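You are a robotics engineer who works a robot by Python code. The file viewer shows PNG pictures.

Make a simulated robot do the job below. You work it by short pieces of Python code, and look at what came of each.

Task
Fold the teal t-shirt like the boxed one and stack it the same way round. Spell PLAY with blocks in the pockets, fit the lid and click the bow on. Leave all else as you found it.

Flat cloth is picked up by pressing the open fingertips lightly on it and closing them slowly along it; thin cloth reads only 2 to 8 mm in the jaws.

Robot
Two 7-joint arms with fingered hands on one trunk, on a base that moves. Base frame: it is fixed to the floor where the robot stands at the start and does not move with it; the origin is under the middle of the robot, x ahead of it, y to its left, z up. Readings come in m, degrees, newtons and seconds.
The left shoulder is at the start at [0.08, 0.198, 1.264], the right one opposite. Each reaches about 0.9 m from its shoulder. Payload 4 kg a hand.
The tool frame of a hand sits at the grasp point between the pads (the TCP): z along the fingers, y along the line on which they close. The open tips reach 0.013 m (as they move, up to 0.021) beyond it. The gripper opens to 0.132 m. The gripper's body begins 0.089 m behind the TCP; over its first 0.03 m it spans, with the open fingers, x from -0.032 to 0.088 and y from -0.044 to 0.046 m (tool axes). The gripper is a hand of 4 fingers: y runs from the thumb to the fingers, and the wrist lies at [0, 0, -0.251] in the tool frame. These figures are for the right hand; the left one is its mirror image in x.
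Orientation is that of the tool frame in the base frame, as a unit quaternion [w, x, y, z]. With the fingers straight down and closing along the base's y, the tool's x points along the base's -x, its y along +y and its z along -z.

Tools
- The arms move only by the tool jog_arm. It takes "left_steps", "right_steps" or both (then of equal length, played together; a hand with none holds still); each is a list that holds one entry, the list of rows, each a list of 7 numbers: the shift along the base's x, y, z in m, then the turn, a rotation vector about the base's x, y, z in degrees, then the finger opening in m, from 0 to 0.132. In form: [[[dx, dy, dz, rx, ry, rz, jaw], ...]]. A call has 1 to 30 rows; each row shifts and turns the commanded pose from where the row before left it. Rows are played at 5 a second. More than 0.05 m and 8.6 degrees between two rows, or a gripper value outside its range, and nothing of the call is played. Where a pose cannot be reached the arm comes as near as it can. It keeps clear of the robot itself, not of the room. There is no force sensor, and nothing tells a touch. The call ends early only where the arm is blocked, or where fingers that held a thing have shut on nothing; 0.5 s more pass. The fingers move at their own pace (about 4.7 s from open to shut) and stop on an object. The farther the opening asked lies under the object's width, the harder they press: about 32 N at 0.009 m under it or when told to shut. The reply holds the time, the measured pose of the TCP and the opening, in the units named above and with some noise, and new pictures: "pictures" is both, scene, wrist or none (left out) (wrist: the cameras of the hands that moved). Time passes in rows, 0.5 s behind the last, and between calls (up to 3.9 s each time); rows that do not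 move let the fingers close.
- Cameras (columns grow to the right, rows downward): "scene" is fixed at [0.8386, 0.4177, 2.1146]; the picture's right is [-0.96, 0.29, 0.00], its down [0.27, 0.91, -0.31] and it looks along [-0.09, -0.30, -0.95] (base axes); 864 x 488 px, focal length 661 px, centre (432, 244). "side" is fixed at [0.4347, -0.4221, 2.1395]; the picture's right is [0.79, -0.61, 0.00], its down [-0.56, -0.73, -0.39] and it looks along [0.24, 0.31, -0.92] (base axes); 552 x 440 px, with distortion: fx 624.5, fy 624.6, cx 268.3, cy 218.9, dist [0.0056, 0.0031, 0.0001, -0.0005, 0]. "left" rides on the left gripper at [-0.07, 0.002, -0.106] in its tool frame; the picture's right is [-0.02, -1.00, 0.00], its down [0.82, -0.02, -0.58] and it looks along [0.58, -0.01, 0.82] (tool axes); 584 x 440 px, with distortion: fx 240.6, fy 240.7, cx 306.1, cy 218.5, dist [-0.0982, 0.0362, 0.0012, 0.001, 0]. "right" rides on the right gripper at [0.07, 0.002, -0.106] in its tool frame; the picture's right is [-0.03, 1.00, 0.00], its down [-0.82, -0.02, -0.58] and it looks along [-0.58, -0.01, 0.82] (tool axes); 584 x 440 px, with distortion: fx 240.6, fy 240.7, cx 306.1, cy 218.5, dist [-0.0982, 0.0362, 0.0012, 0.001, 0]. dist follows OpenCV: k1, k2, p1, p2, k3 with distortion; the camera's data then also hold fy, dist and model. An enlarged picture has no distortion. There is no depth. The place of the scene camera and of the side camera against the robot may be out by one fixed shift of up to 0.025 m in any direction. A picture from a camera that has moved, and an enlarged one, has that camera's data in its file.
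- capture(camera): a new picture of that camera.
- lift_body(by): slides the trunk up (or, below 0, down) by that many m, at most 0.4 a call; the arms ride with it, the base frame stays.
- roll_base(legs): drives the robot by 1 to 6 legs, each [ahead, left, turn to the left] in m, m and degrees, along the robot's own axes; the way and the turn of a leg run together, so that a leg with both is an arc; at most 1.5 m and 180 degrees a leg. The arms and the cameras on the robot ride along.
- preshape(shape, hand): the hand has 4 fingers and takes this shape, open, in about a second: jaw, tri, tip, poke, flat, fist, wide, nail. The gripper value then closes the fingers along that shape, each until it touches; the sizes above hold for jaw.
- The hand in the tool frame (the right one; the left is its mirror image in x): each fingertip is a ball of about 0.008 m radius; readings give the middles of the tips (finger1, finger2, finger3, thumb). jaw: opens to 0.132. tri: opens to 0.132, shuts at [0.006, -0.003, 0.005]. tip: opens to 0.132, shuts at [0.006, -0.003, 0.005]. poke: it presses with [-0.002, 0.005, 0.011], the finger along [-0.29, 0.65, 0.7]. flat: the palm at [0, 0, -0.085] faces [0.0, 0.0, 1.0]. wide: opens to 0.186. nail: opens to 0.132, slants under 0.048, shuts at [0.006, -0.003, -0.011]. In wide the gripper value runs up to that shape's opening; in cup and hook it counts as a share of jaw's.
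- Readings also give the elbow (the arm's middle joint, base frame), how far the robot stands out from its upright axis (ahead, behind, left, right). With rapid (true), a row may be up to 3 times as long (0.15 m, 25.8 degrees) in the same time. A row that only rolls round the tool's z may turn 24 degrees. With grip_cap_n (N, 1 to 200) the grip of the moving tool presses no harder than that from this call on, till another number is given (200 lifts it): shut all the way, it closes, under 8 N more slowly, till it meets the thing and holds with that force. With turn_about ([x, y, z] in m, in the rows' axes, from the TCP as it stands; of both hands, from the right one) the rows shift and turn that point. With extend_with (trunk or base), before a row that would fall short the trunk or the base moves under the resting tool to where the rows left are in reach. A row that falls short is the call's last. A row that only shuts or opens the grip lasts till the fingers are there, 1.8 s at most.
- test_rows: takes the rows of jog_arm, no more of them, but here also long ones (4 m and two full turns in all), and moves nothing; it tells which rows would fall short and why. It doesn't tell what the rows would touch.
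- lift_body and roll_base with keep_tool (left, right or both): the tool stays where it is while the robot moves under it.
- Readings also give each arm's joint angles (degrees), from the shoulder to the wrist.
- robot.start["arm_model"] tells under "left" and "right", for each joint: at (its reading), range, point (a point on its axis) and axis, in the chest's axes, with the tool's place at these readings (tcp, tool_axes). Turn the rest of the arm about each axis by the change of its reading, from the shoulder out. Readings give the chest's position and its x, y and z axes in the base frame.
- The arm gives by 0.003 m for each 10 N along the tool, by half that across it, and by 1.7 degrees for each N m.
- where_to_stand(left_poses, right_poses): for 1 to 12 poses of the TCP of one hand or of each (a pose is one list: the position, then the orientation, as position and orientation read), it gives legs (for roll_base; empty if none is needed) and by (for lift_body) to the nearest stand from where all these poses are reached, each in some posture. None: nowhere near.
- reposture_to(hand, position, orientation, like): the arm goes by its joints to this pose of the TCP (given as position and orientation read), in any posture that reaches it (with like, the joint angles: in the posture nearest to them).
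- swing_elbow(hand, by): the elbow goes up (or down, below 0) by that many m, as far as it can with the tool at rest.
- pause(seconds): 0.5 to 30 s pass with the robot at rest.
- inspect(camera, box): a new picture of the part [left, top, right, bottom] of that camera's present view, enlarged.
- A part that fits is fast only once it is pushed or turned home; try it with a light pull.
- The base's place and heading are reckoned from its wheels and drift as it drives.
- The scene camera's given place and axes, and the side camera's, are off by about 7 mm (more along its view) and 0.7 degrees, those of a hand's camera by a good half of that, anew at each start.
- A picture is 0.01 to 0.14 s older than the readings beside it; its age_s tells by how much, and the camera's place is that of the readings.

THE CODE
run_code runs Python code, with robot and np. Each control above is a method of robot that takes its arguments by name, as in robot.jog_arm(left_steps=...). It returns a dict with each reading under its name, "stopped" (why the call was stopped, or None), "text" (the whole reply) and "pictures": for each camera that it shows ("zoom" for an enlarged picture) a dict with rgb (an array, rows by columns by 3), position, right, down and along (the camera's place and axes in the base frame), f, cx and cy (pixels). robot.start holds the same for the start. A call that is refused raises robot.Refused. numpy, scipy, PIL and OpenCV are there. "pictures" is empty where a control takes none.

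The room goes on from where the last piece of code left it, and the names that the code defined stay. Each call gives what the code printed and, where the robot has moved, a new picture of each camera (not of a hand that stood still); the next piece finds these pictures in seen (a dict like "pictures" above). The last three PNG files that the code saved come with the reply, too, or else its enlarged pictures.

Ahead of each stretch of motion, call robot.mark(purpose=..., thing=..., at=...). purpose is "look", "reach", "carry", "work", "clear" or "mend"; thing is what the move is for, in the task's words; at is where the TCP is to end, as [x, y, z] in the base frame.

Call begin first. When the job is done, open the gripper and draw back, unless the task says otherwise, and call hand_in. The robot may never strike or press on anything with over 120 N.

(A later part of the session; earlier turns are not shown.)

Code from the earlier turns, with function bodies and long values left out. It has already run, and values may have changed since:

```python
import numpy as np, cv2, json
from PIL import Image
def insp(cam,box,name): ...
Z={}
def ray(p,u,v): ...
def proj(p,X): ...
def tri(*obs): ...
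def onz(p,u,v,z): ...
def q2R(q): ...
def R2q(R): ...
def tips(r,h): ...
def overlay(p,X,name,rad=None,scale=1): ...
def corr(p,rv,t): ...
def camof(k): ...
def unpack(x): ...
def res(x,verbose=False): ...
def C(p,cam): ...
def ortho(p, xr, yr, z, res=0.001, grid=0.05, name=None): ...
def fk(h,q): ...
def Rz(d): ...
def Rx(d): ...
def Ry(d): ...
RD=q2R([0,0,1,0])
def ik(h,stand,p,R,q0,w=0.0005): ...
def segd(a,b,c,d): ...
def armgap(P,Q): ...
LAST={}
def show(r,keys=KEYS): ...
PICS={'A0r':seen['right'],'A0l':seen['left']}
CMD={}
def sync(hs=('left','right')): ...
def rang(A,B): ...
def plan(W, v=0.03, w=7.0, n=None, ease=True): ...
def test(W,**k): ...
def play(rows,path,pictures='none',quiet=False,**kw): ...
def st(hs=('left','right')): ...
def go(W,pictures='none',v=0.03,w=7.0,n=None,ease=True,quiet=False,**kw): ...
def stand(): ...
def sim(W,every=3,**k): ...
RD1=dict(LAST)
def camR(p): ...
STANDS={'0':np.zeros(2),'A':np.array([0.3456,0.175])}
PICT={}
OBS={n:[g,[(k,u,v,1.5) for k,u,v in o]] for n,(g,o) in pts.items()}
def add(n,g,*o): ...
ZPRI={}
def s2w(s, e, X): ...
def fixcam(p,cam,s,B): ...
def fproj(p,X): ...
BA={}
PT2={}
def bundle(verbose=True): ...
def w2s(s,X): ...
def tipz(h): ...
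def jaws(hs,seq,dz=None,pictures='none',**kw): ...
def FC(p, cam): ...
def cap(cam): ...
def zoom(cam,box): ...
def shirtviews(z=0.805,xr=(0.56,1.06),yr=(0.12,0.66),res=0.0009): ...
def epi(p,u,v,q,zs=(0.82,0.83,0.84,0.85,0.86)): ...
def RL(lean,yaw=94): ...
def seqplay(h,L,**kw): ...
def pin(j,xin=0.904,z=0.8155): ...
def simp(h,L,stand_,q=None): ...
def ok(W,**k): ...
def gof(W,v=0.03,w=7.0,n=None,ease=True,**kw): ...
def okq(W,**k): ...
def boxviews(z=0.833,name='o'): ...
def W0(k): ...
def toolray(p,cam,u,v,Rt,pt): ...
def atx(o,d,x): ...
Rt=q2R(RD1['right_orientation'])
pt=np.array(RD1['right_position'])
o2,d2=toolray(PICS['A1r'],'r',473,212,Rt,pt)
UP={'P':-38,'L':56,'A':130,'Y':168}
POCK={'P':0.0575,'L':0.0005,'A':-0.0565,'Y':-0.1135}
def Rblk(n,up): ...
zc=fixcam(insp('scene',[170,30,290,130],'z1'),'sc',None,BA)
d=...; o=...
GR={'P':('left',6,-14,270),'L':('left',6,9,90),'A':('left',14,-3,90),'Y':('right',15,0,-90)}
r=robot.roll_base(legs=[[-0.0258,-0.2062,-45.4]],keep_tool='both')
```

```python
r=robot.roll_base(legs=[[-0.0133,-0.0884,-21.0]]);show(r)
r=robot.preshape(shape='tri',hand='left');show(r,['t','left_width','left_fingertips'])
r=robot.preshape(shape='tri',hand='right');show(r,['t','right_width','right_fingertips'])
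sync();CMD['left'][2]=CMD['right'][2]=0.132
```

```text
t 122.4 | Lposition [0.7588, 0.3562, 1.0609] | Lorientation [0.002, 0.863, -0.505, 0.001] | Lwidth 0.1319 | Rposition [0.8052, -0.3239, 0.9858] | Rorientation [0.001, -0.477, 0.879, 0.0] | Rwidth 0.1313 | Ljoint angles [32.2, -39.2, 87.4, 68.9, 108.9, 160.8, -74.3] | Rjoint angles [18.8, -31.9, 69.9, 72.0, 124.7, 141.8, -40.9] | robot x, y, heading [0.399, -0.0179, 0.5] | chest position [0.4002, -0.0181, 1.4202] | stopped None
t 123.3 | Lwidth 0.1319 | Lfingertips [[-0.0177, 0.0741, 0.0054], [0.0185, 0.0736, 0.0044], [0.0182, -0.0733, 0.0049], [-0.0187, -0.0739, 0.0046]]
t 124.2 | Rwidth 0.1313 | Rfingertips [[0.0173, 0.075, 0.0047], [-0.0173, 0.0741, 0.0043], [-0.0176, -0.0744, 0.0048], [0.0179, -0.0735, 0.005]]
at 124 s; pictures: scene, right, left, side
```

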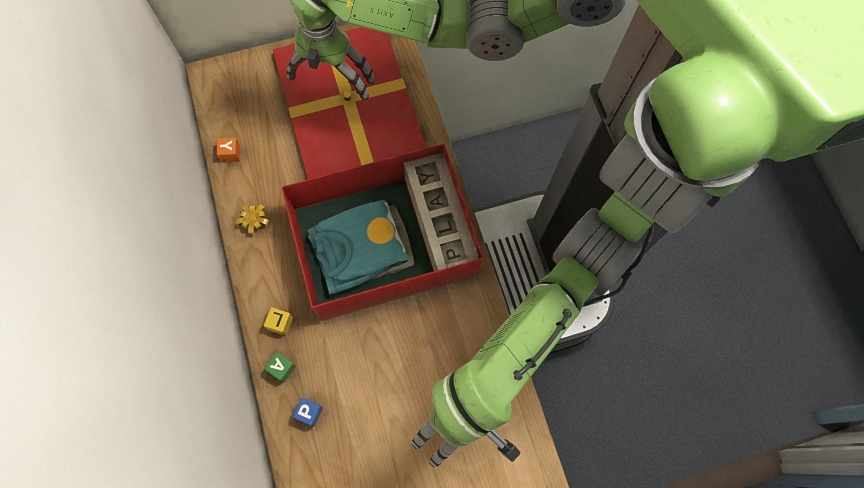

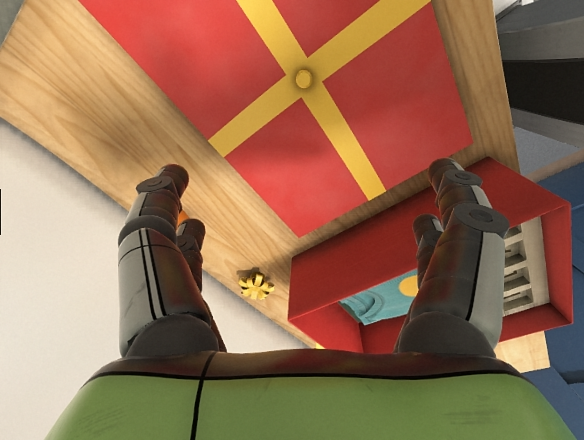

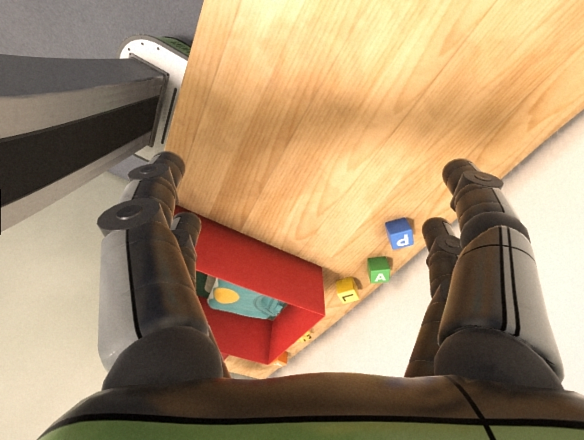

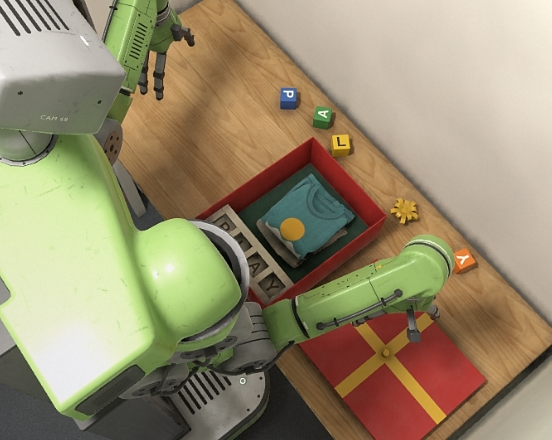

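```python
STANDS['B']=np.array([0.399,-0.0179])
PICT['B0r']=(seen['right'],'r','B');PICT['B0l']=(seen['left'],'l','B')
PICT['B0rz']=(insp('right',[190,30,500,350],'z1'),'r','B')
PICT['B0lz']=(insp('left',[240,205,440,375],'z2'),'l','B')
a=ortho(fixcam(zoom('scene',[280,165,470,305]),'sc',None,BA),(0.70,0.96),(-0.16,0.10),0.845,0.00045,0.02);b=ortho(fixcam(zoom('side',[230,160,370,290]),'sd',None,BA),(0.70,0.96),(-0.16,0.10),0.845,0.00045,0.02)
Image.fromarray(np.hstack([a,b])).save('z3.png')
```

```text
at 124 s; pictures: z1.png, z2.png, z3.png
```

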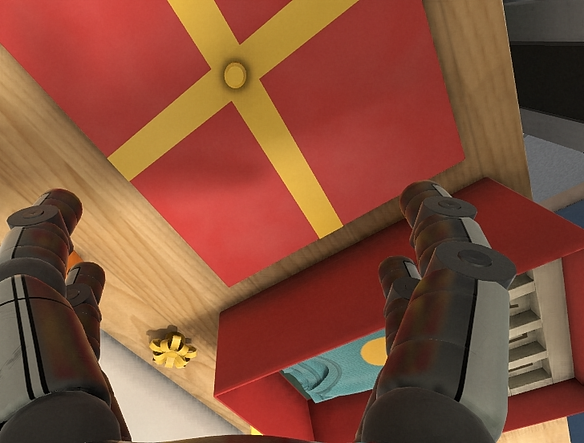

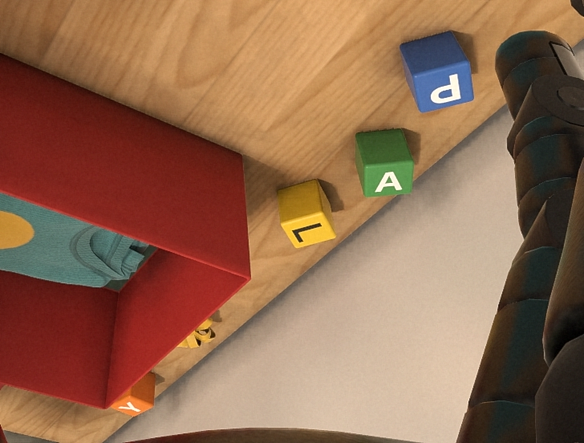

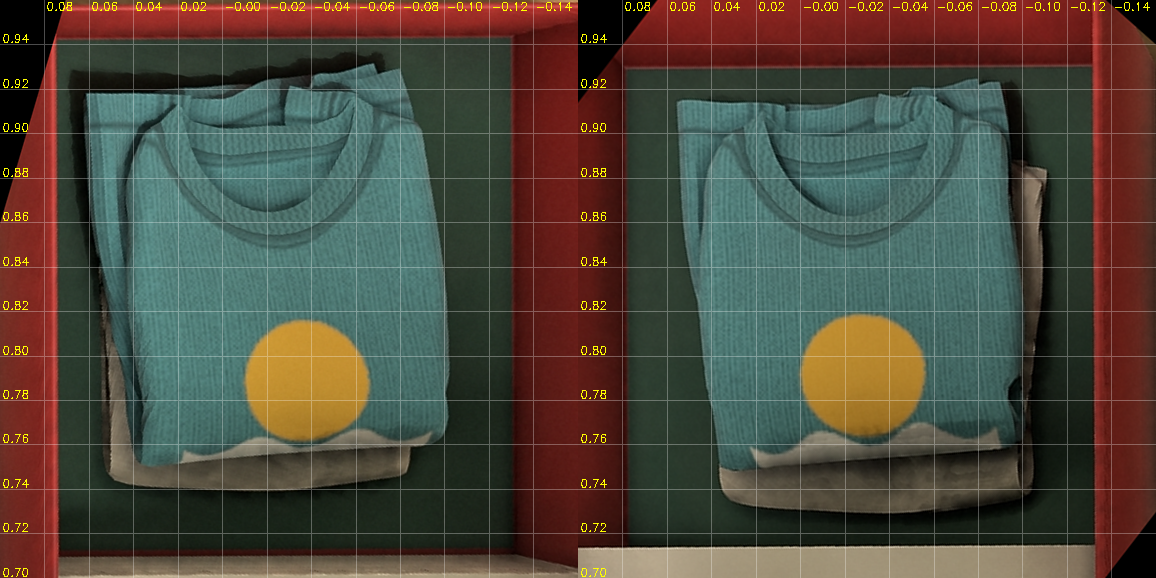

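```python
add('stud',None,('B0rz',234,74,1.5));add('ribF','lid',('B0rz',119,170,1.5));add('ribL','lid',('B0rz',331,233,1.5));add('lNL','lid',('B0rz',466,158,1.5))
add('lFL','lid',('B0rz',230,287,1.5),('lid_sd',250,21,1.5));add('bFR','box',('B0rz',213,395,2),('B0lz',106,409,2));add('bNRb','tab',('B0rz',486,177,2))
add('bFL','box',('B0lz',251,280,2));add('bFLb','tab',('B0lz',243,156,2),('box_sc',276,465,2))
add('P','blk',('B0lz',445,90,2));add('A','blk',('B0lz',388,181,2));add('L','blk',('B0lz',309,232,2.5));add('Y','blk',('B0lz',130,406,2.5));add('bow',None,('B0rz',172,353,3))
add('bNR','box',('B0r',572,205,1.2))
bundle();CUR='B'
for n in['P','L','A','Y','stud','bow','bNL','bNR','bFL','bFR']: print(n,PT2[n],w2s('B',PT2[n]))
DY=-np.degrees(BA['B'][2])
def Rblk(n,up):
    h,al,be,yaw=GR[n];return Rz(up+DY)@Ry(al)@Rx(-be)@Rz(yaw)@RD
def above(n,d,z=0.835):
    R=Rblk(n,UP[n]);c=w2s('B',PT2[n]);c[2]=z;return c-R[:,2]*0.005+[0,0,d]
W={'left':[([0.88,0.31,1.0],Rz(180)@Ry(3)@RD,0.085),(above('P',0.085),Rblk('P',UP['P']),0.054)],
'right':[([0.93,-0.318,0.965],Ry(-8)@Rz(68)@RD,0.085),(above('Y',0.085)+[-0.012,0,0],Rblk('Y',UP['Y']),0.054)]}
sim(W);print(okq(W))
```

```text
bNR rack_sd [-2.8 -0.3]
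bNR B0r [-1.2 -2.7]
apR sh_sc [-2.9  1.8]
slRl A1lf [ 4.5 -1.4]
slRu A1lf [-5.7  6.5]
colR A1rf [6.2 1.5]
pkAt rack_sc [2.4 1.6]
pkAt rack_sd [3.6 0.6]
slLu sh_sd [ 3.2 -0.8]
slLu A0r [ 2. -1.]
tNL full_sd [-0.6 -1.7]
{'sc': [3.1, 9.5, 3.8, -3.4, -3.6, -11.5], 'sd': [7.7, -0.1, 0.6, 2.0, 2.9, 9.3], 'r': [-0.8, -1.6, 0.8, -1.6, 2.1, -8.0], 'l': [-3.1, -0.6, -0.8, -4.0, 1.6, 0.5], 'com': [-8.9, -4.0, -6.0], 'A': [-3.9, 1.2, 9.5], 'B': [-4.9, 0.9, 4.6]}
{'blk': 0.8389, 'box': 0.9196, 'cl': 0.8021, 'lid': 0.8215, 'pk': 0.8734, 'tab': 0.7992}
P [1.0112 0.2638 0.8388] [1.0174 0.2601 0.8388]
L [1.027  0.0796 0.839 ] [1.0323 0.0758 0.839 ]
A [1.0427 0.1669 0.8391] [1.0484 0.1631 0.8391]
Y [ 1.049  -0.3135  0.8387] [ 1.0526 -0.3174  0.8387]
stud [ 0.7761 -0.3646  0.836 ] [ 0.7795 -0.3672  0.836 ]
bow [ 1.0317 -0.1454  0.8274] [ 1.0361 -0.1492  0.8274]
bNL [0.6211 0.0953 0.9197] [0.6265 0.0934 0.9197]
bNR [ 0.6213 -0.1527  0.9195] [ 0.6256 -0.1546  0.9195]
bFL [0.9474 0.0961 0.92  ] [0.9528 0.0927 0.92  ]
bFR [ 0.9493 -0.1516  0.9192] [ 0.9536 -0.155   0.9192]
0 l [ 32. -39.  87.  69. 109. 161. -74.] e0.000/0.0 elb[0.52 0.21 1.2 ] r [ 19. -32.  70.  72. 125. 142. -41.] e0.000/0.0 elb[ 0.52 -0.23  1.17] gap 0.201
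3 l [ 28. -31.  78.  71. 107. 163. -58.] e0.000/0.0 elb[0.53 0.21 1.19] r [ 18. -26.  66.  70. 128. 138. -39.] e0.000/0.0 elb[ 0.54 -0.23  1.16] gap 0.222
6 l [ 24. -19.  62.  76. 108. 163. -34.] e0.000/0.0 elb[0.56 0.22 1.16] r [ 16. -18.  61.  66. 133. 132. -37.] e0.000/0.0 elb[ 0.57 -0.24  1.16] gap 0.248
9 l [ 19.  -6.  44.  81. 112. 158.  -6.] e0.000/0.0 elb[0.58 0.22 1.14] r [ 15. -10.  55.  62. 138. 125. -35.] e0.000/0.0 elb[ 0.59 -0.24  1.16] gap 0.271
12 l [ 14.   4.  30.  83. 121. 144.  30.] e0.000/0.0 elb[0.61 0.21 1.13] r [ 14.  -2.  49.  58. 142. 117. -32.] e0.000/0.0 elb[ 0.62 -0.25  1.16] gap 0.285
15 l [  7.  14.  19.  77. 125. 129.  64.] e0.000/0.0 elb[0.64 0.2  1.14] r [ 12.   6.  42.  53. 146. 108. -30.] e0.000/0.0 elb[ 0.64 -0.25  1.17] gap 0.285
18 l [  2.  28.   9.  63. 128. 116.  96.] e0.000/0.0 elb[0.68 0.19 1.16] r [ 11.  14.  35.  47. 150.  98. -27.] e0.000/0.0 elb[ 0.67 -0.25  1.17] gap 0.285
19 l [  1.  30.   7.  60. 128. 114. 101.] e0.000/0.0 elb[0.69 0.19 1.16] r [ 11.  15.  33.  46. 150.  96. -27.] e0.000/0.0 elb[ 0.67 -0.25  1.18] gap 0.285
(19, 'OK')
at 124 s; pictures: scene, side
```

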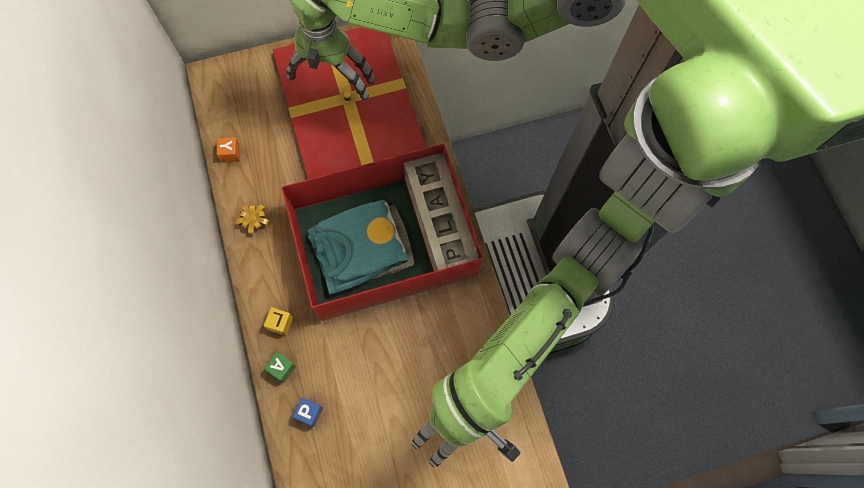

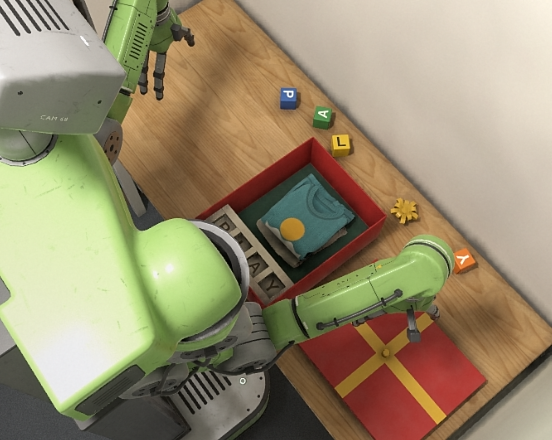

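```python
robot.mark(purpose='reach',thing='P and Y blocks',at=above('P',0).round(3).tolist())
W={'left':[([0.92,0.305,0.96],Rz(168)@Ry(3)@RD,0.075),(above('P',0.09),Rblk('P',UP['P']),0.054)],
'right':[([0.93,-0.32,0.96],Ry(-8)@Rz(68)@RD,0.075),(above('Y',0.09)+[-0.035,0,0],Rblk('Y',UP['Y']),0.054)]}
r=gof(W)
print(LAST['left_fingertips'],LAST['right_fingertips'])
```

```text
t 129.1 left [1.0169 0.2585 0.9301] err mm [-0.1 -0.3  0.3] deg 0.2 w 0.0542 q [1.4, 24.1, 19.7, 54.3, 127.8, 114.4, 99.9] elb [0.689, 0.187, 1.167]
t 129.1 right [ 1.0154 -0.3182  0.9292] err mm [-0.9 -1.1 -0.6] deg 0.4 w 0.0539 q [11.3, 7.4, 39.9, 51.4, 149.0, 100.5, -30.0] elb [0.646, -0.246, 1.163]
[[-0.0188, 0.0348, 0.005], [0.0178, 0.0348, 0.005], [0.0173, -0.0355, 0.0054], [-0.017, -0.0345, 0.0044]] [[0.0184, 0.0346, 0.0046], [-0.0175, 0.0354, 0.0049], [-0.0181, -0.0349, 0.0053], [0.0178, -0.0356, 0.0057]]
at 129 s; pictures: scene, right, left, side
```

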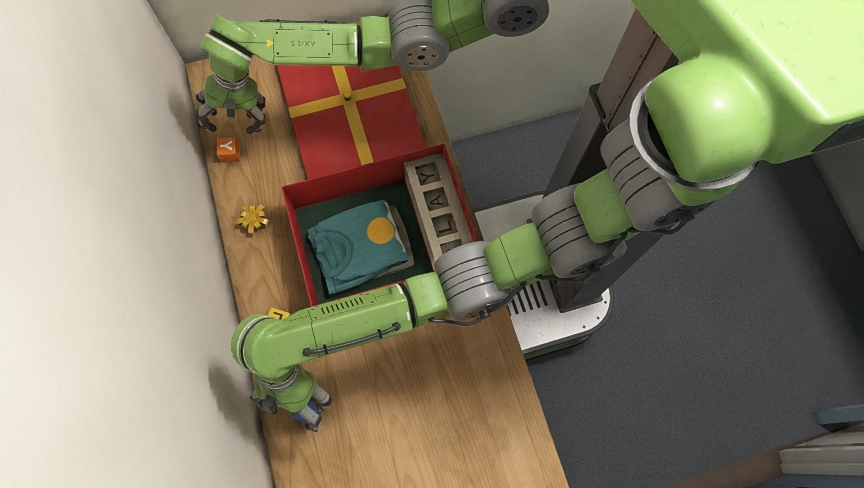

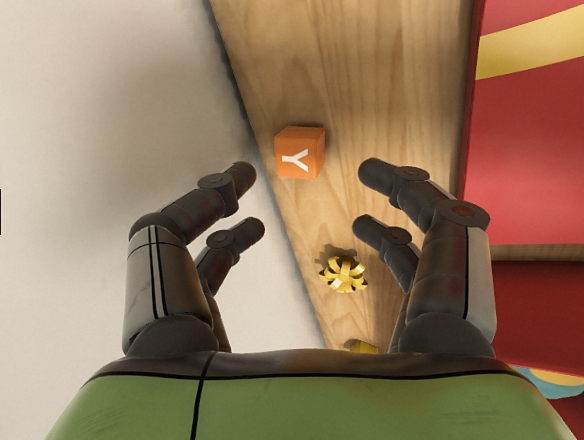

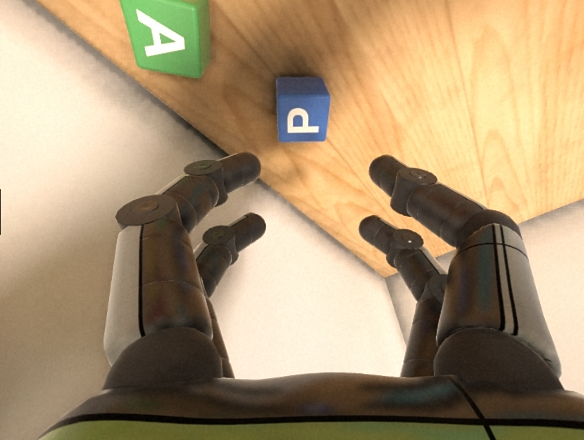

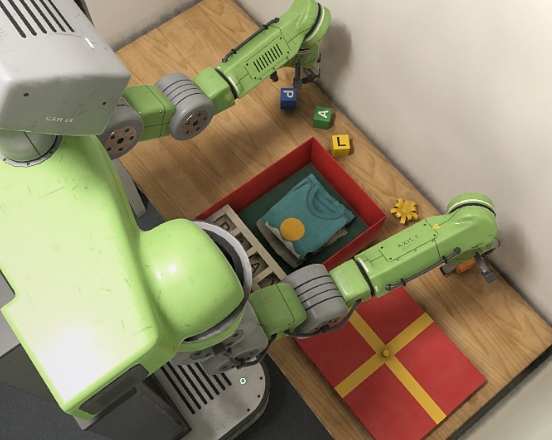

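```python
PICT['B1r']=(zoom('right',[245,95,385,305]),'r','B');PICT['B1l']=(zoom('left',[110,0,350,150]),'l','B')
r=robot.lift_body(by=-0.055);show(r)
for h in CMD: CMD[h][0]=CMD[h][0]+[0,0,-0.055]
st()
def zoomat(cam,X,half):
    p=FC(cap(cam),{'left':'l','right':'r','scene':'sc','side':'sd'}[cam]);u,v=proj(p,X)[0];H,W_=p['rgb'].shape[:2]
    b=[int(max(0,u-half)),int(max(0,v-half*H/W_)),int(min(W_,u+half)),int(min(H,v+half*H/W_))]
    return zoom(cam,b)
def orthoR(p,c,R,half=0.035,res=0.000125,sq=None):
    # rectify on the plane through c with axes R[:,0] (up) and R[:,1] (left)
    q=dict(p);q['position']=R.T@(p['position']-c)
    for k in('right','down','along'): q[k]=R.T@p[k]
    im=ortho(q,(-half,half),(-half,half),0,res,0)
    n=im.shape[0];m=half/res
    for s in (sq or []):
        a=int(round(m-s/res));b=int(round(m+s/res));cv2.rectangle(im,(a,a),(b,b),(255,0,255),1)
    cv2.drawMarker(im,(int(m),int(m)),(255,0,255),cv2.MARKER_CROSS,14,1)
    for k in range(-6,7):
        t=int(round(m+k*0.005/res));cv2.line(im,(t,0),(t,6),(255,255,0),1);cv2.line(im,(0,t),(6,t),(255,255,0),1)
    return im
BL={n:w2s('B',PT2[n]) for n in 'PLAY'}
PICT['B2l']=(zoomat('left',BL['P'],70),'l','B');PICT['B2r']=(zoomat('right',BL['Y'],70),'r','B')
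ims=[orthoR(FC(PICT[k][0],PICT[k][1]),BL[n],Rz(UP[n]+DY),sq=[0.019]) for k,n in(('B1l','P'),('B2l','P'),('B1r','Y'),('B2r','Y'))]
Image.fromarray(np.vstack([np.hstack(ims[:2]),np.hstack(ims[2:])])).save('o.png')
```

```text
t 130.4 | Lposition [1.0163, 0.2584, 0.8754] | Lorientation [-0.099, 0.896, 0.425, 0.086] | Lwidth 0.0542 | Rposition [1.015, -0.318, 0.8746] | Rorientation [0.085, -0.623, 0.771, -0.101] | Rwidth 0.0539 | Ljoint angles [1.4, 24.2, 19.2, 54.2, 128.1, 113.7, 100.4] | Rjoint angles [11.3, 8.0, 38.3, 52.4, 149.0, 100.5, -29.9] | robot x, y, heading [0.399, -0.0178, 0.5] | chest position [0.4028, -0.017, 1.3646] | stopped None
t 130.4 left [1.0163 0.2584 0.8754] err mm [-0.7 -0.4  0.6] deg 0.3 w 0.0542 q [1.4, 24.2, 19.2, 54.2, 128.1, 113.7, 100.4] elb [0.689, 0.187, 1.115]
t 130.4 right [ 1.015  -0.318   0.8746] err mm [-1.3 -0.9 -0.2] deg 0.4 w 0.0539 q [11.3, 8.0, 38.3, 52.4, 149.0, 100.5, -29.9] elb [0.646, -0.246, 1.108]
at 131 s; pictures: scene, right, left, side, o.png
```

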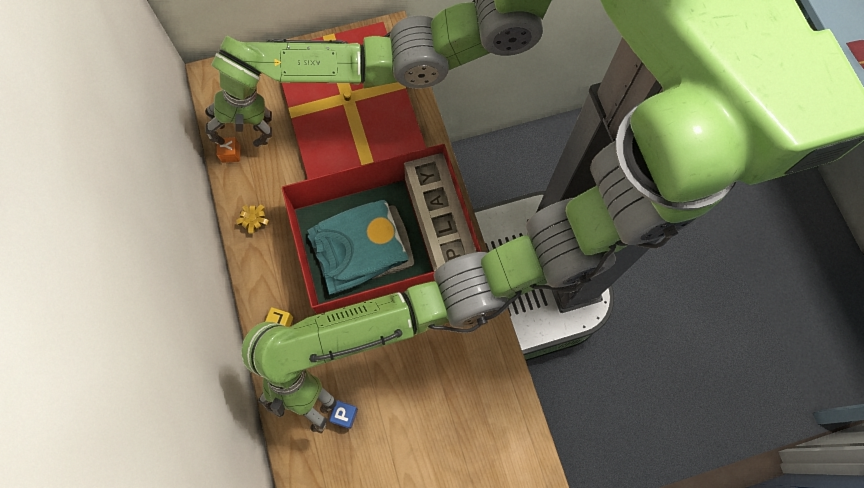

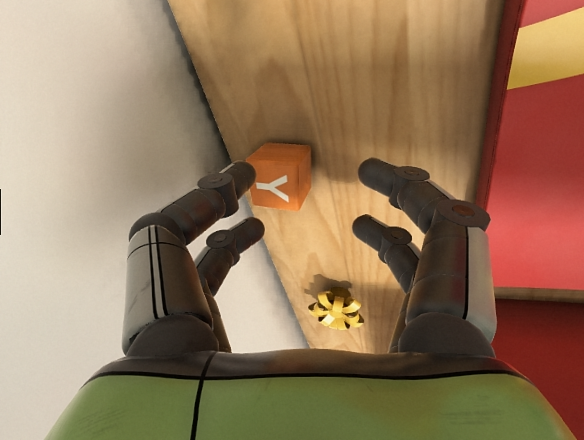

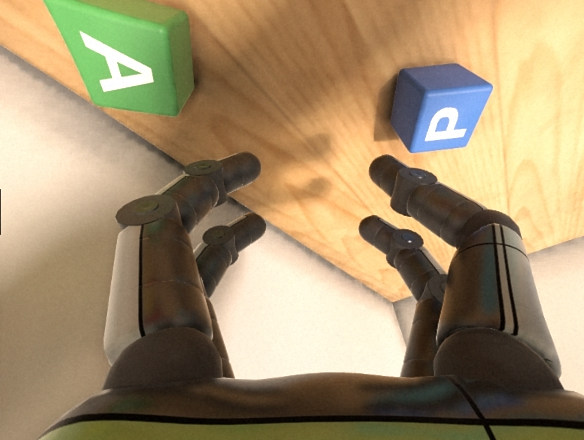

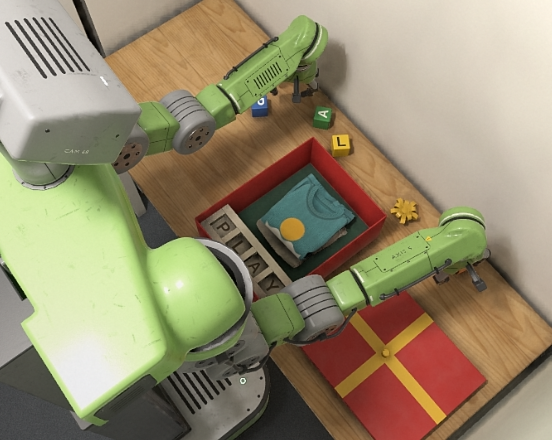

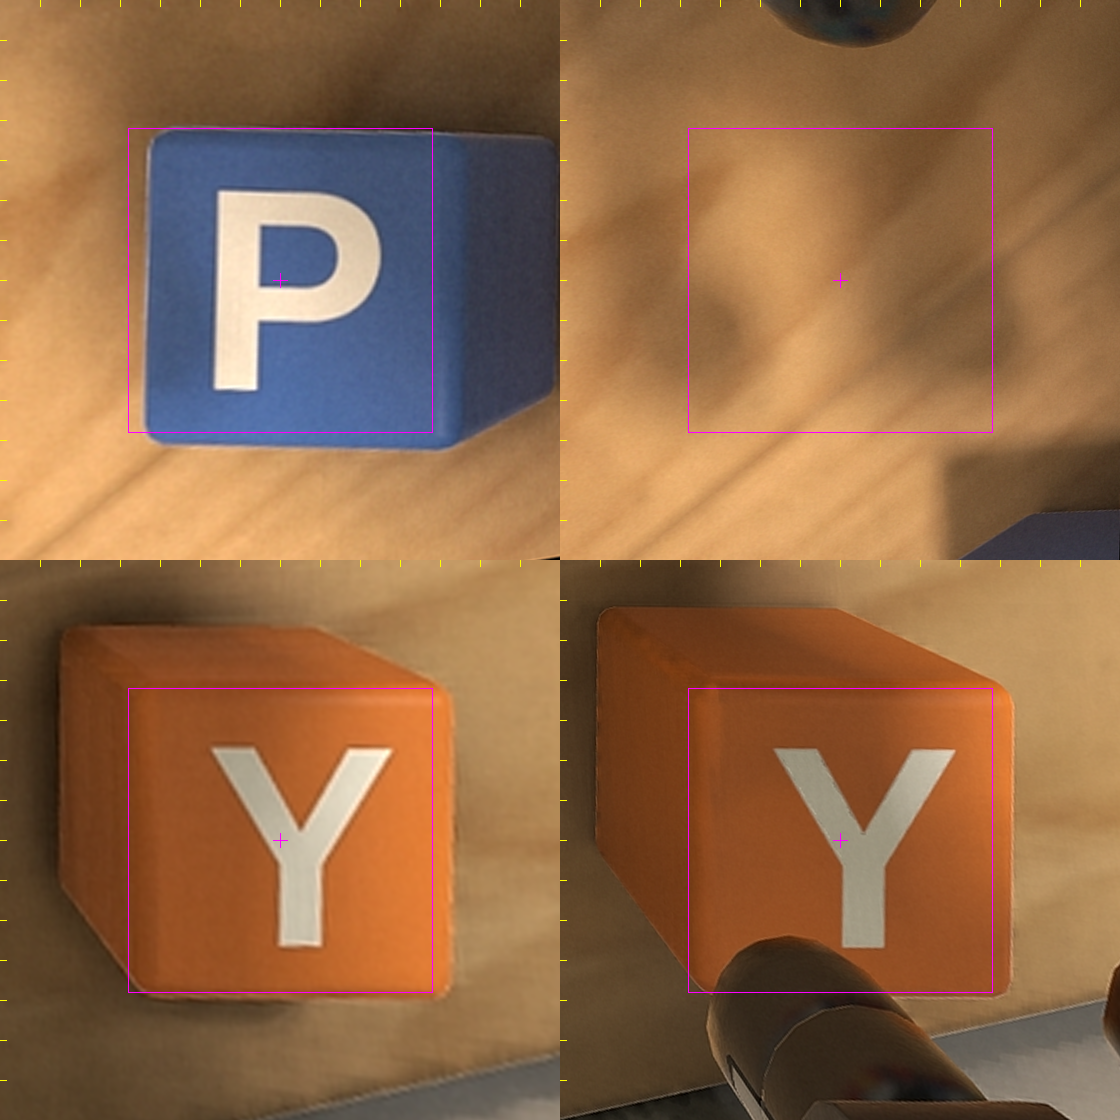

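```python
print(LAST['text']);print(tips(LAST,'left'));print(tips(LAST,'right'))
PICT['B3l']=(insp('left',[370,45,510,165],'z1'),'l','B');PICT['B3sc']=(insp('scene',[240,350,384,450],'z2'),'sc','0');PICT['B3sd']=(insp('side',[240,40,350,130],'z3'),'sd','0')
```

```text
t: 130.4
left_position: [1.0163, 0.2584, 0.8754]
left_orientation: [-0.099, 0.896, 0.425, 0.086]
left_width: 0.0542
left_shape: tri
left_fingertips: [[-0.0188, 0.0348, 0.005], [0.0178, 0.0348, 0.005], [0.0173, -0.0355, 0.0054], [-0.017, -0.0345, 0.0044]]
left_joint angles: [1.4, 24.2, 19.2, 54.2, 128.1, 113.7, 100.4]
left_elbow: [0.689, 0.187, 1.115]
right_position: [1.015, -0.318, 0.8746]
right_orientation: [0.085, -0.623, 0.771, -0.101]
right_width: 0.0539
right_shape: tri
right_fingertips: [[0.0184, 0.0346, 0.0046], [-0.0175, 0.0354, 0.0049], [-0.0181, -0.0349, 0.0053], [0.0178, -0.0356, 0.0057]]
right_joint angles: [11.3, 8.0, 38.3, 52.4, 149.0, 100.5, -29.9]
right_elbow: [0.646, -0.246, 1.108]
trunk travel left (down, up): [-0.775, 0.065]
robot x, y, heading: [0.399, -0.0178, 0.5]
stands out: [0.69, 0.28, 0.33, 0.39]
chest position: [0.4028, -0.017, 1.3646]
chest axes: [[1.0, 0.0039, -0.0027], [-0.0039, 1.0, 0.0002], [0.0027, -0.0002, 1.0]]
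[[1.032  0.2241 0.8625]
 [1.0548 0.2513 0.8712]
 [0.9999 0.2946 0.878 ]
 [0.9792 0.2682 0.8707]]
[[ 0.9797 -0.3292  0.861 ]
 [ 0.9865 -0.2939  0.8607]
 [ 1.0531 -0.3077  0.8787]
 [ 1.0463 -0.3429  0.8783]]
at 131 s; pictures: z1.png, z2.png, z3.png
```

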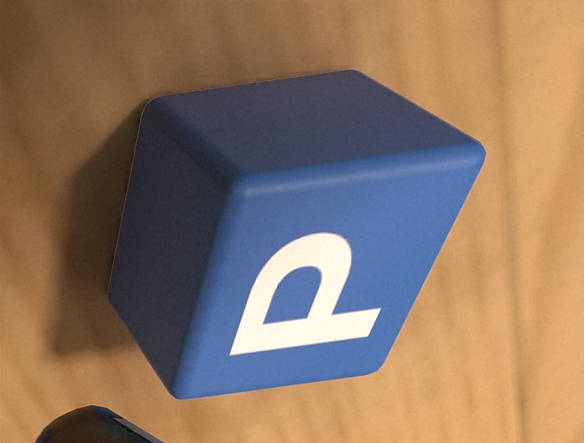

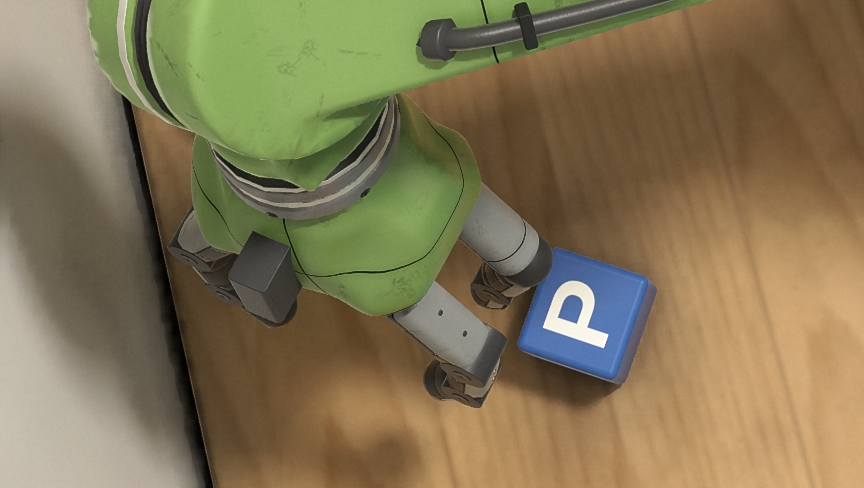

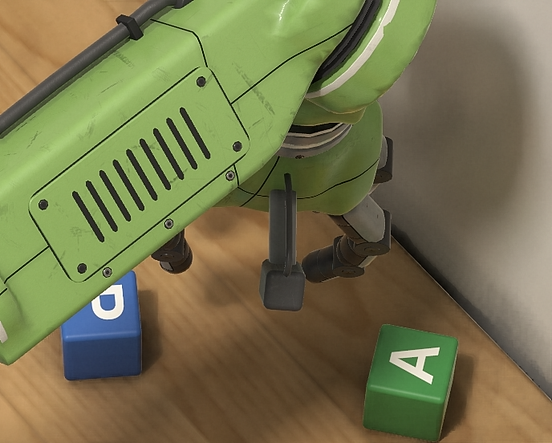

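```python
def letter(p,c,Rb,n,show=None,half=0.03,res=0.000125):
    # returns centre (3D, on the plane) and the turn (deg) of the letter against Rb
    q=dict(p);q['position']=Rb.T@(p['position']-c)
    for k in('right','down','along'): q[k]=Rb.T@p[k]
    im=ortho(q,(-half,half),(-half,half),0,res,0);f=cv2.GaussianBlur(im,(0,0),1.5).astype(np.float32)+1
    if n=='L': g=-(f[...,0]+f[...,1])
    elif n=='P': g=f[...,0]/f[...,2]
    elif n=='A': g=f[...,2]/f[...,1]
    else: g=f[...,2]/f[...,0]
    m=im.shape[0]//2;w=int(0.014/res);core=g[m-w:m+w,m-w:m+w]
    th=(np.percentile(core,88)+np.percentile(core,35))/2
    mask=(g>th).astype(np.uint8);mask=cv2.morphologyEx(mask,cv2.MORPH_OPEN,np.ones((5,5),np.uint8))
    N,lab,stt,cen=cv2.connectedComponentsWithStats(mask)
    cand=[i for i in range(1,N) if 0.00011<stt[i,4]*res*res<0.00036]
    if not cand: return None,None,im
    i=min(cand,key=lambda i:np.linalg.norm(cen[i]-m));M=(lab==i).astype(np.float32)
    Mb=cv2.GaussianBlur(M,(0,0),4);gx=cv2.Sobel(Mb,cv2.CV_32F,1,0);gy=cv2.Sobel(Mb,cv2.CV_32F,0,1)
    mag=np.hypot(gx,gy);a=(np.degrees(np.arctan2(gy,gx))+45)%90-45;a0=0
    for sg in(6,3,2,2):
        ww=mag*np.exp(-((a-a0)/sg)**2/2);a0=(ww*a).sum()/ww.sum()
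    yaw=-a0
    cs=np.vstack([x[:,0] for x in cv2.findContours(M.astype(np.uint8),cv2.RETR_EXTERNAL,cv2.CHAIN_APPROX_NONE)[0]])
    U=np.c_[half-cs[:,1]*res,half-cs[:,0]*res,np.zeros(len(cs))]@Rz(yaw)
    mid=Rz(yaw)@((U.max(0)+U.min(0))/2)
    cv2.drawContours(im,[cs[:,None]],-1,(255,0,255),1)
    box=np.array([[1,1,0],[1,-1,0],[-1,-1,0],[-1,1,0]])*0.02@Rz(yaw).T+mid
    cv2.polylines(im,[np.round((half-box[:,[1,0]])/res).astype(np.int32)],True,(0,255,255),1)
    cv2.putText(im,'%.1f %.1f yaw %.1f h %.1f'%(mid[0]*1e3,mid[1]*1e3,yaw,np.ptp(U[:,0])*1e3),(5,20),0,0.6,(255,255,255),2)
    return c+Rb@mid,yaw,im
def tile(ims,name,cols=3,s=0.8):
    ims=[cv2.resize(i,None,fx=s,fy=s) for i in ims]
    while len(ims)%cols: ims.append(np.zeros_like(ims[0]))
    Image.fromarray(np.vstack([np.hstack(ims[i:i+cols]) for i in range(0,len(ims),cols)])).save(name+'.png')
PT2['P2']=np.array([0.941,0.287,0.8405]);UP['P2']=-37
ims=[]
for n,ks in(('P',['bl_sc','bl_sd','B1l','B0lz']),('P2',['B3l','B3sc']),('Y',['bow_sc','bow_sd','B1r','B2r']),('A',['bl_sc','bl_sd','B3sd','B0lz']),('L',['bl_sc','bl_sd'])):
    o=[]
    for k in ks:
        c=PT2[n].copy();c[2]=0.8405;p=W0(k);X,yaw,im=letter(p,c,Rz(UP[n]),n[0]);ims.append(im)
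        if X is not None:
            u,v=proj(p,X)[0];sg=max(0.5,0.0004*p['f']/np.linalg.norm(X-p['position']));o.append((k,u,v,sg));print(n,k,X,round(UP[n]+yaw,1))
    OBS[n]=['blk',o]
tile(ims,'o',4,0.6)
```

```text
P bl_sc [1.0117 0.2623 0.8405] -39.0
P bl_sd [1.0106 0.2629 0.8405] -38.7
P B1l [1.0084 0.2621 0.8405] -38.4
P B0lz [1.0088 0.264  0.8405] -39.2
P2 B3l [0.9285 0.292  0.8405] -31.5
P2 B3sc [0.9482 0.2863 0.8405] -34.6
Y bow_sc [ 1.0497 -0.3138  0.8405] 167.8
Y bow_sd [ 1.0491 -0.3125  0.8405] 167.8
Y B1r [ 1.0497 -0.3117  0.8405] 167.8
Y B2r [ 1.0496 -0.3116  0.8405] 167.9
A bl_sc [1.0432 0.1659 0.8405] 130.0
A bl_sd [1.0421 0.167  0.8405] 129.3
A B3sd [1.0421 0.1669 0.8405] 129.3
A B0lz [1.0408 0.1679 0.8405] 129.6
L bl_sc [1.0281 0.0782 0.8405] 55.9
L bl_sd [1.0271 0.0792 0.8405] 55.9
at 131 s; pictures: o.png
```

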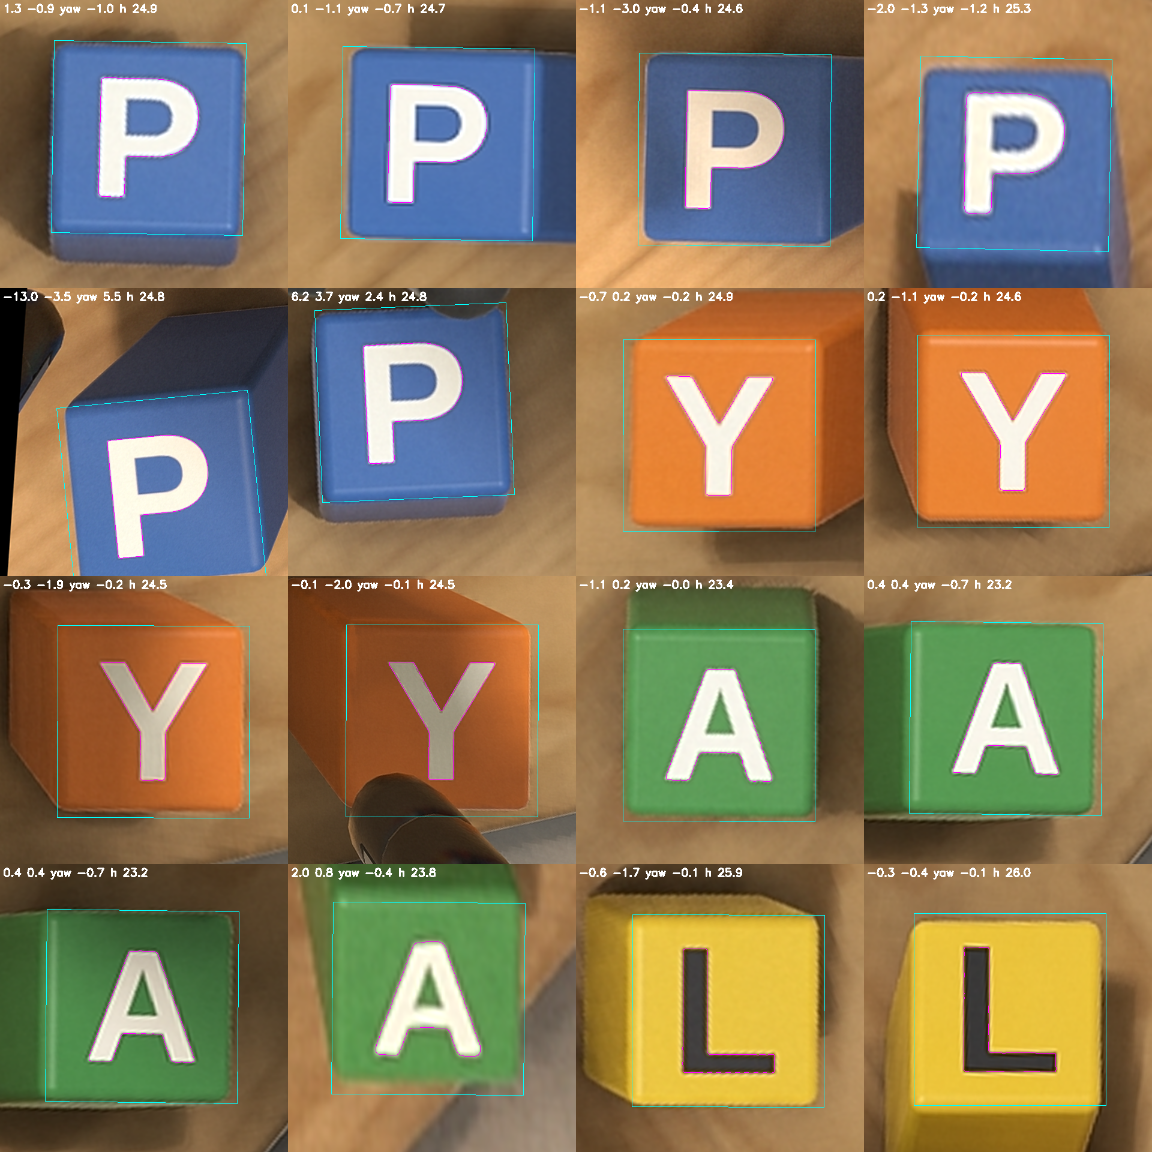

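```python
ims=[]
for rep in range(2):
  for cam,cid,box in(('left','l',[370,45,510,165]),('scene','sc',[290,370,398,450]),('side','sd',[240,60,330,130])):
    rr=robot.inspect(camera=cam,box=box);p=fixcam(rr['pictures']['zoom'],cid,'B',BA)
    X,yaw,im=letter(p,np.array([0.938,0.289,0.8405]),Rz(-33),'P',half=0.04);ims.append(im);print(cam,rr.get('t'),p['age_s'],X,yaw,p['position'])
p=fixcam(cap('left'),'l','B',BA);X,yaw,im=letter(p,np.array([1.042,0.167,0.8405]),Rz(130),'A');print('A',X,yaw)
tile(ims,'o',3,0.6)
```

```text
left None 0.043 [0.9285 0.2922 0.8405] 0.6982026 [0.9659 0.1813 0.9616]
scene None 0.088 [0.9483 0.2862 0.8405] -0.5508504 [0.8262 0.41   2.0971]
side None 0.064 None None [ 0.4277 -0.4232  2.1429]
left None 0.043 [0.9285 0.2921 0.8405] 0.6524227 [0.9659 0.1813 0.9616]
scene None 0.088 [0.9483 0.2862 0.8405] -0.5106352 [0.8262 0.41   2.0971]
side None 0.064 None None [ 0.4277 -0.4232  2.1429]
A [1.0406 0.166  0.8405] -0.16231601
at 131 s; pictures: o.png
```

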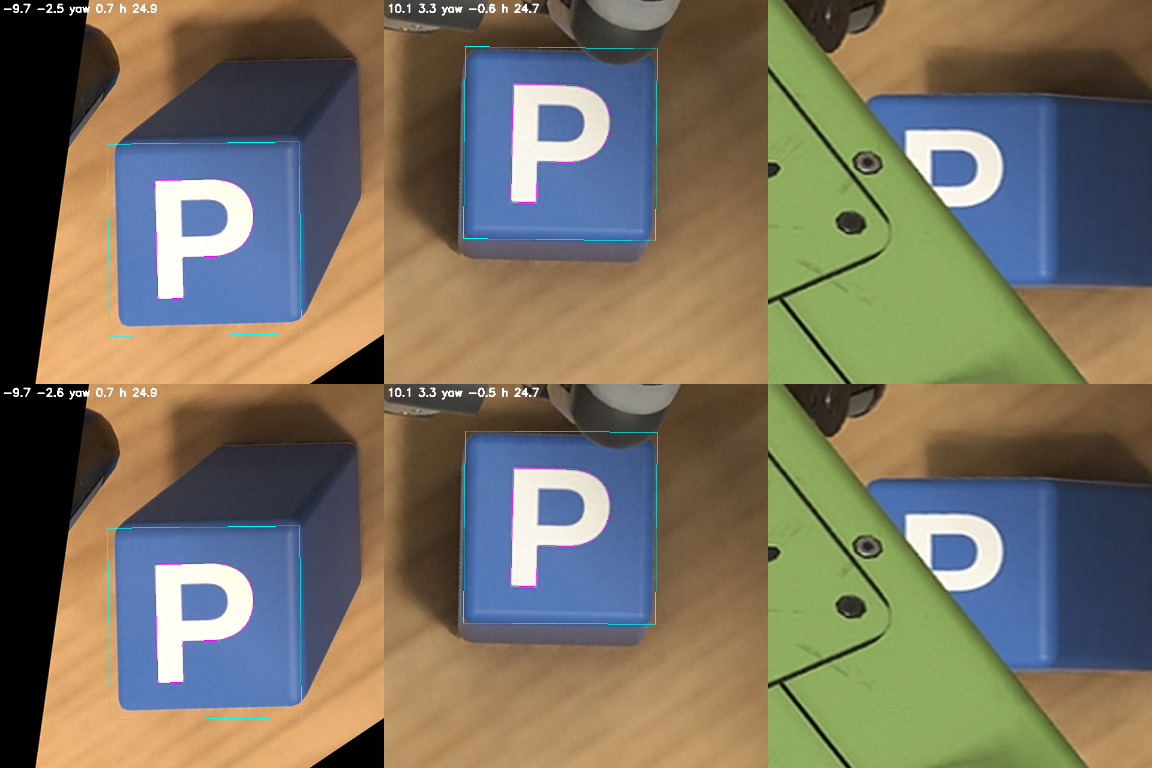

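```python
r=robot.pause(seconds=0.5);show(r)
ims=[]
for cam,cid,box in(('left','l',[370,0,584,200]),('scene','sc',[300,370,444,470]),('side','sd',[210,60,320,150])):
    rr=robot.inspect(camera=cam,box=box);p=fixcam(rr['pictures']['zoom'],cid,'B',BA);PICT['B4'+cid]=(rr['pictures']['zoom'],cid,'B' if cid=='l' else '0')
    X,yaw,im=letter(p,np.array([0.91,0.295,0.8405]),Rz(-33),'P',half=0.05);ims.append(im);print(cam,p['age_s'],X,yaw)
tile(ims,'o',3,0.5)
```

```text
t 131.0 | Lposition [1.0165, 0.2585, 0.8751] | Lorientation [-0.099, 0.896, 0.425, 0.085] | Lwidth 0.0542 | Rposition [1.0153, -0.3179, 0.8744] | Rorientation [0.085, -0.623, 0.771, -0.101] | Rwidth 0.0539 | Ljoint angles [1.4, 24.3, 19.2, 54.2, 128.2, 113.7, 100.4] | Rjoint angles [11.2, 8.0, 38.2, 52.4, 149.0, 100.4, -29.9] | robot x, y, heading [0.399, -0.0178, 0.5] | chest position [0.403, -0.017, 1.3646] | stopped None
left 0.022 [0.9161 0.2966 0.8405] 1.5953693
scene 0.067 [0.9198 0.2973 0.8405] 1.4650385
side 0.109 None None
at 131 s; pictures: scene, side, o.png
```

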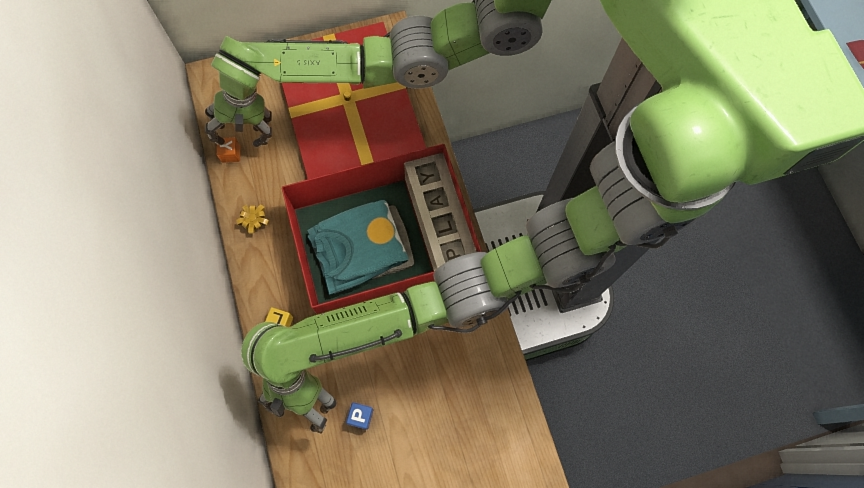

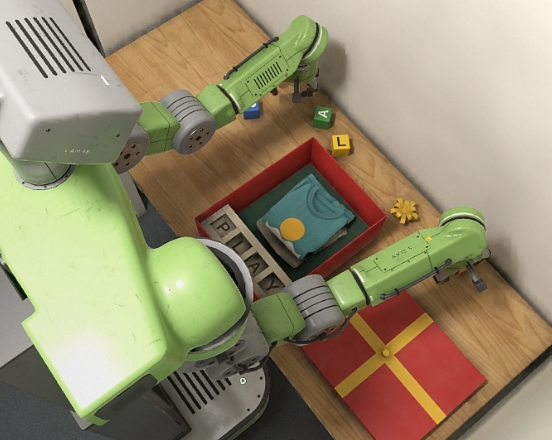

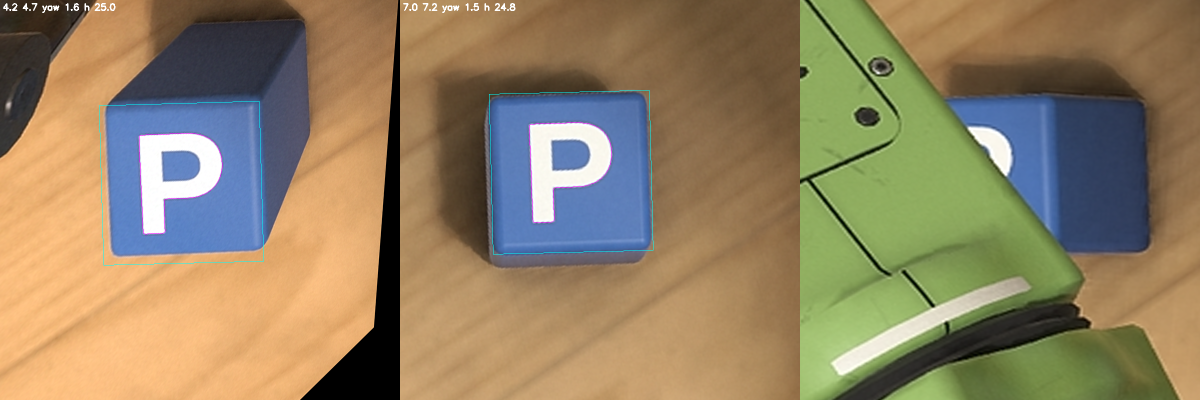

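```python
UP['P2']=-31.5;PT2['P2']=np.array([0.918,0.297,0.8405])
def lobs(n,ks):
    o=[]
    for k in ks:
        c=PT2[n].copy();c[2]=0.8405;p=W0(k);X,yaw,im=letter(p,c,Rz(UP[n]),n[0])
        if X is not None:
            u,v=proj(p,X)[0];o.append((k,u,v,max(0.5,0.0004*p['f']/np.linalg.norm(X-p['position']))))
    return o
OBS['P2']=['blk',lobs('P2',['B4l','B4sc'])]
PICT['B4lA']=(zoom('left',[20,0,220,140]),'l','B');OBS['A'][1]+=lobs('A',['B4lA'])
for n in('colR','slRl','slRu'): OBS[n][1]=[o for o in OBS[n][1] if o[0] not in('A1lf','A1rf')]
ZPRI['tab']=(0.8005,0.0006);ZPRI['blk']=(0.8403,0.0006)
bundle()
UP.update(P=-31.5,Y=167.8,A=129.6,L=55.9)
for n,k in(('P','P2'),('L','L'),('A','A'),('Y','Y')): BL[n]=w2s('B',PT2[k]);print(n,BL[n])
for k,n in(('B4l','P'),('B2r','Y'),('B4lA','A')): print(k,letter(FC(PICT[k][0],PICT[k][1]),BL[n],Rz(UP[n]+DY),n)[:2])
DY=-np.degrees(BA['B'][2])
```

```text
bNR rack_sd [-2.5 -0.4]
bNR B0r [-1.2 -2.8]
apR sh_sc [-3.3  1.1]
lFR lid_sc [-0.9 -2.3]
pkAt rack_sc [2.4 1.6]
pkAt rack_sd [3.6 0.6]
slLu sh_sd [ 2.9 -0.9]
slLu A0r [ 1.8 -1. ]
tNL full_sd [-0.6 -1.6]
{'sc': [0.6, 11.9, 5.3, -3.1, -3.3, -14.3], 'sd': [6.1, 1.0, 0.7, 1.8, 3.0, 10.9], 'r': [-1.5, -1.8, -0.4, -1.4, 1.9, -8.0], 'l': [-3.6, -0.9, 1.7, -4.0, 1.6, 2.0], 'com': [-7.6, -1.8, -7.2], 'A': [-5.0, 0.4, 9.7], 'B': [-4.7, 2.5, 1.3]}
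{'blk': 0.8404, 'box': 0.9196, 'cl': 0.8031, 'lid': 0.8217, 'pk': 0.8734, 'tab': 0.8001}
P [0.9233 0.294  0.8403]
L [1.0313 0.0757 0.8405]
A [1.0462 0.1633 0.8404]
Y [ 1.053  -0.3156  0.8407]
B4l (array([0.9234, 0.294 , 0.8403]), np.float32(0.19539875))
B2r (array([ 1.053 , -0.3156,  0.8407]), np.float32(-0.00034851977))
B4lA (array([1.0461, 0.1633, 0.8404]), np.float32(-0.11632661))
at 131 s; pictures: 307_zoom.png
```

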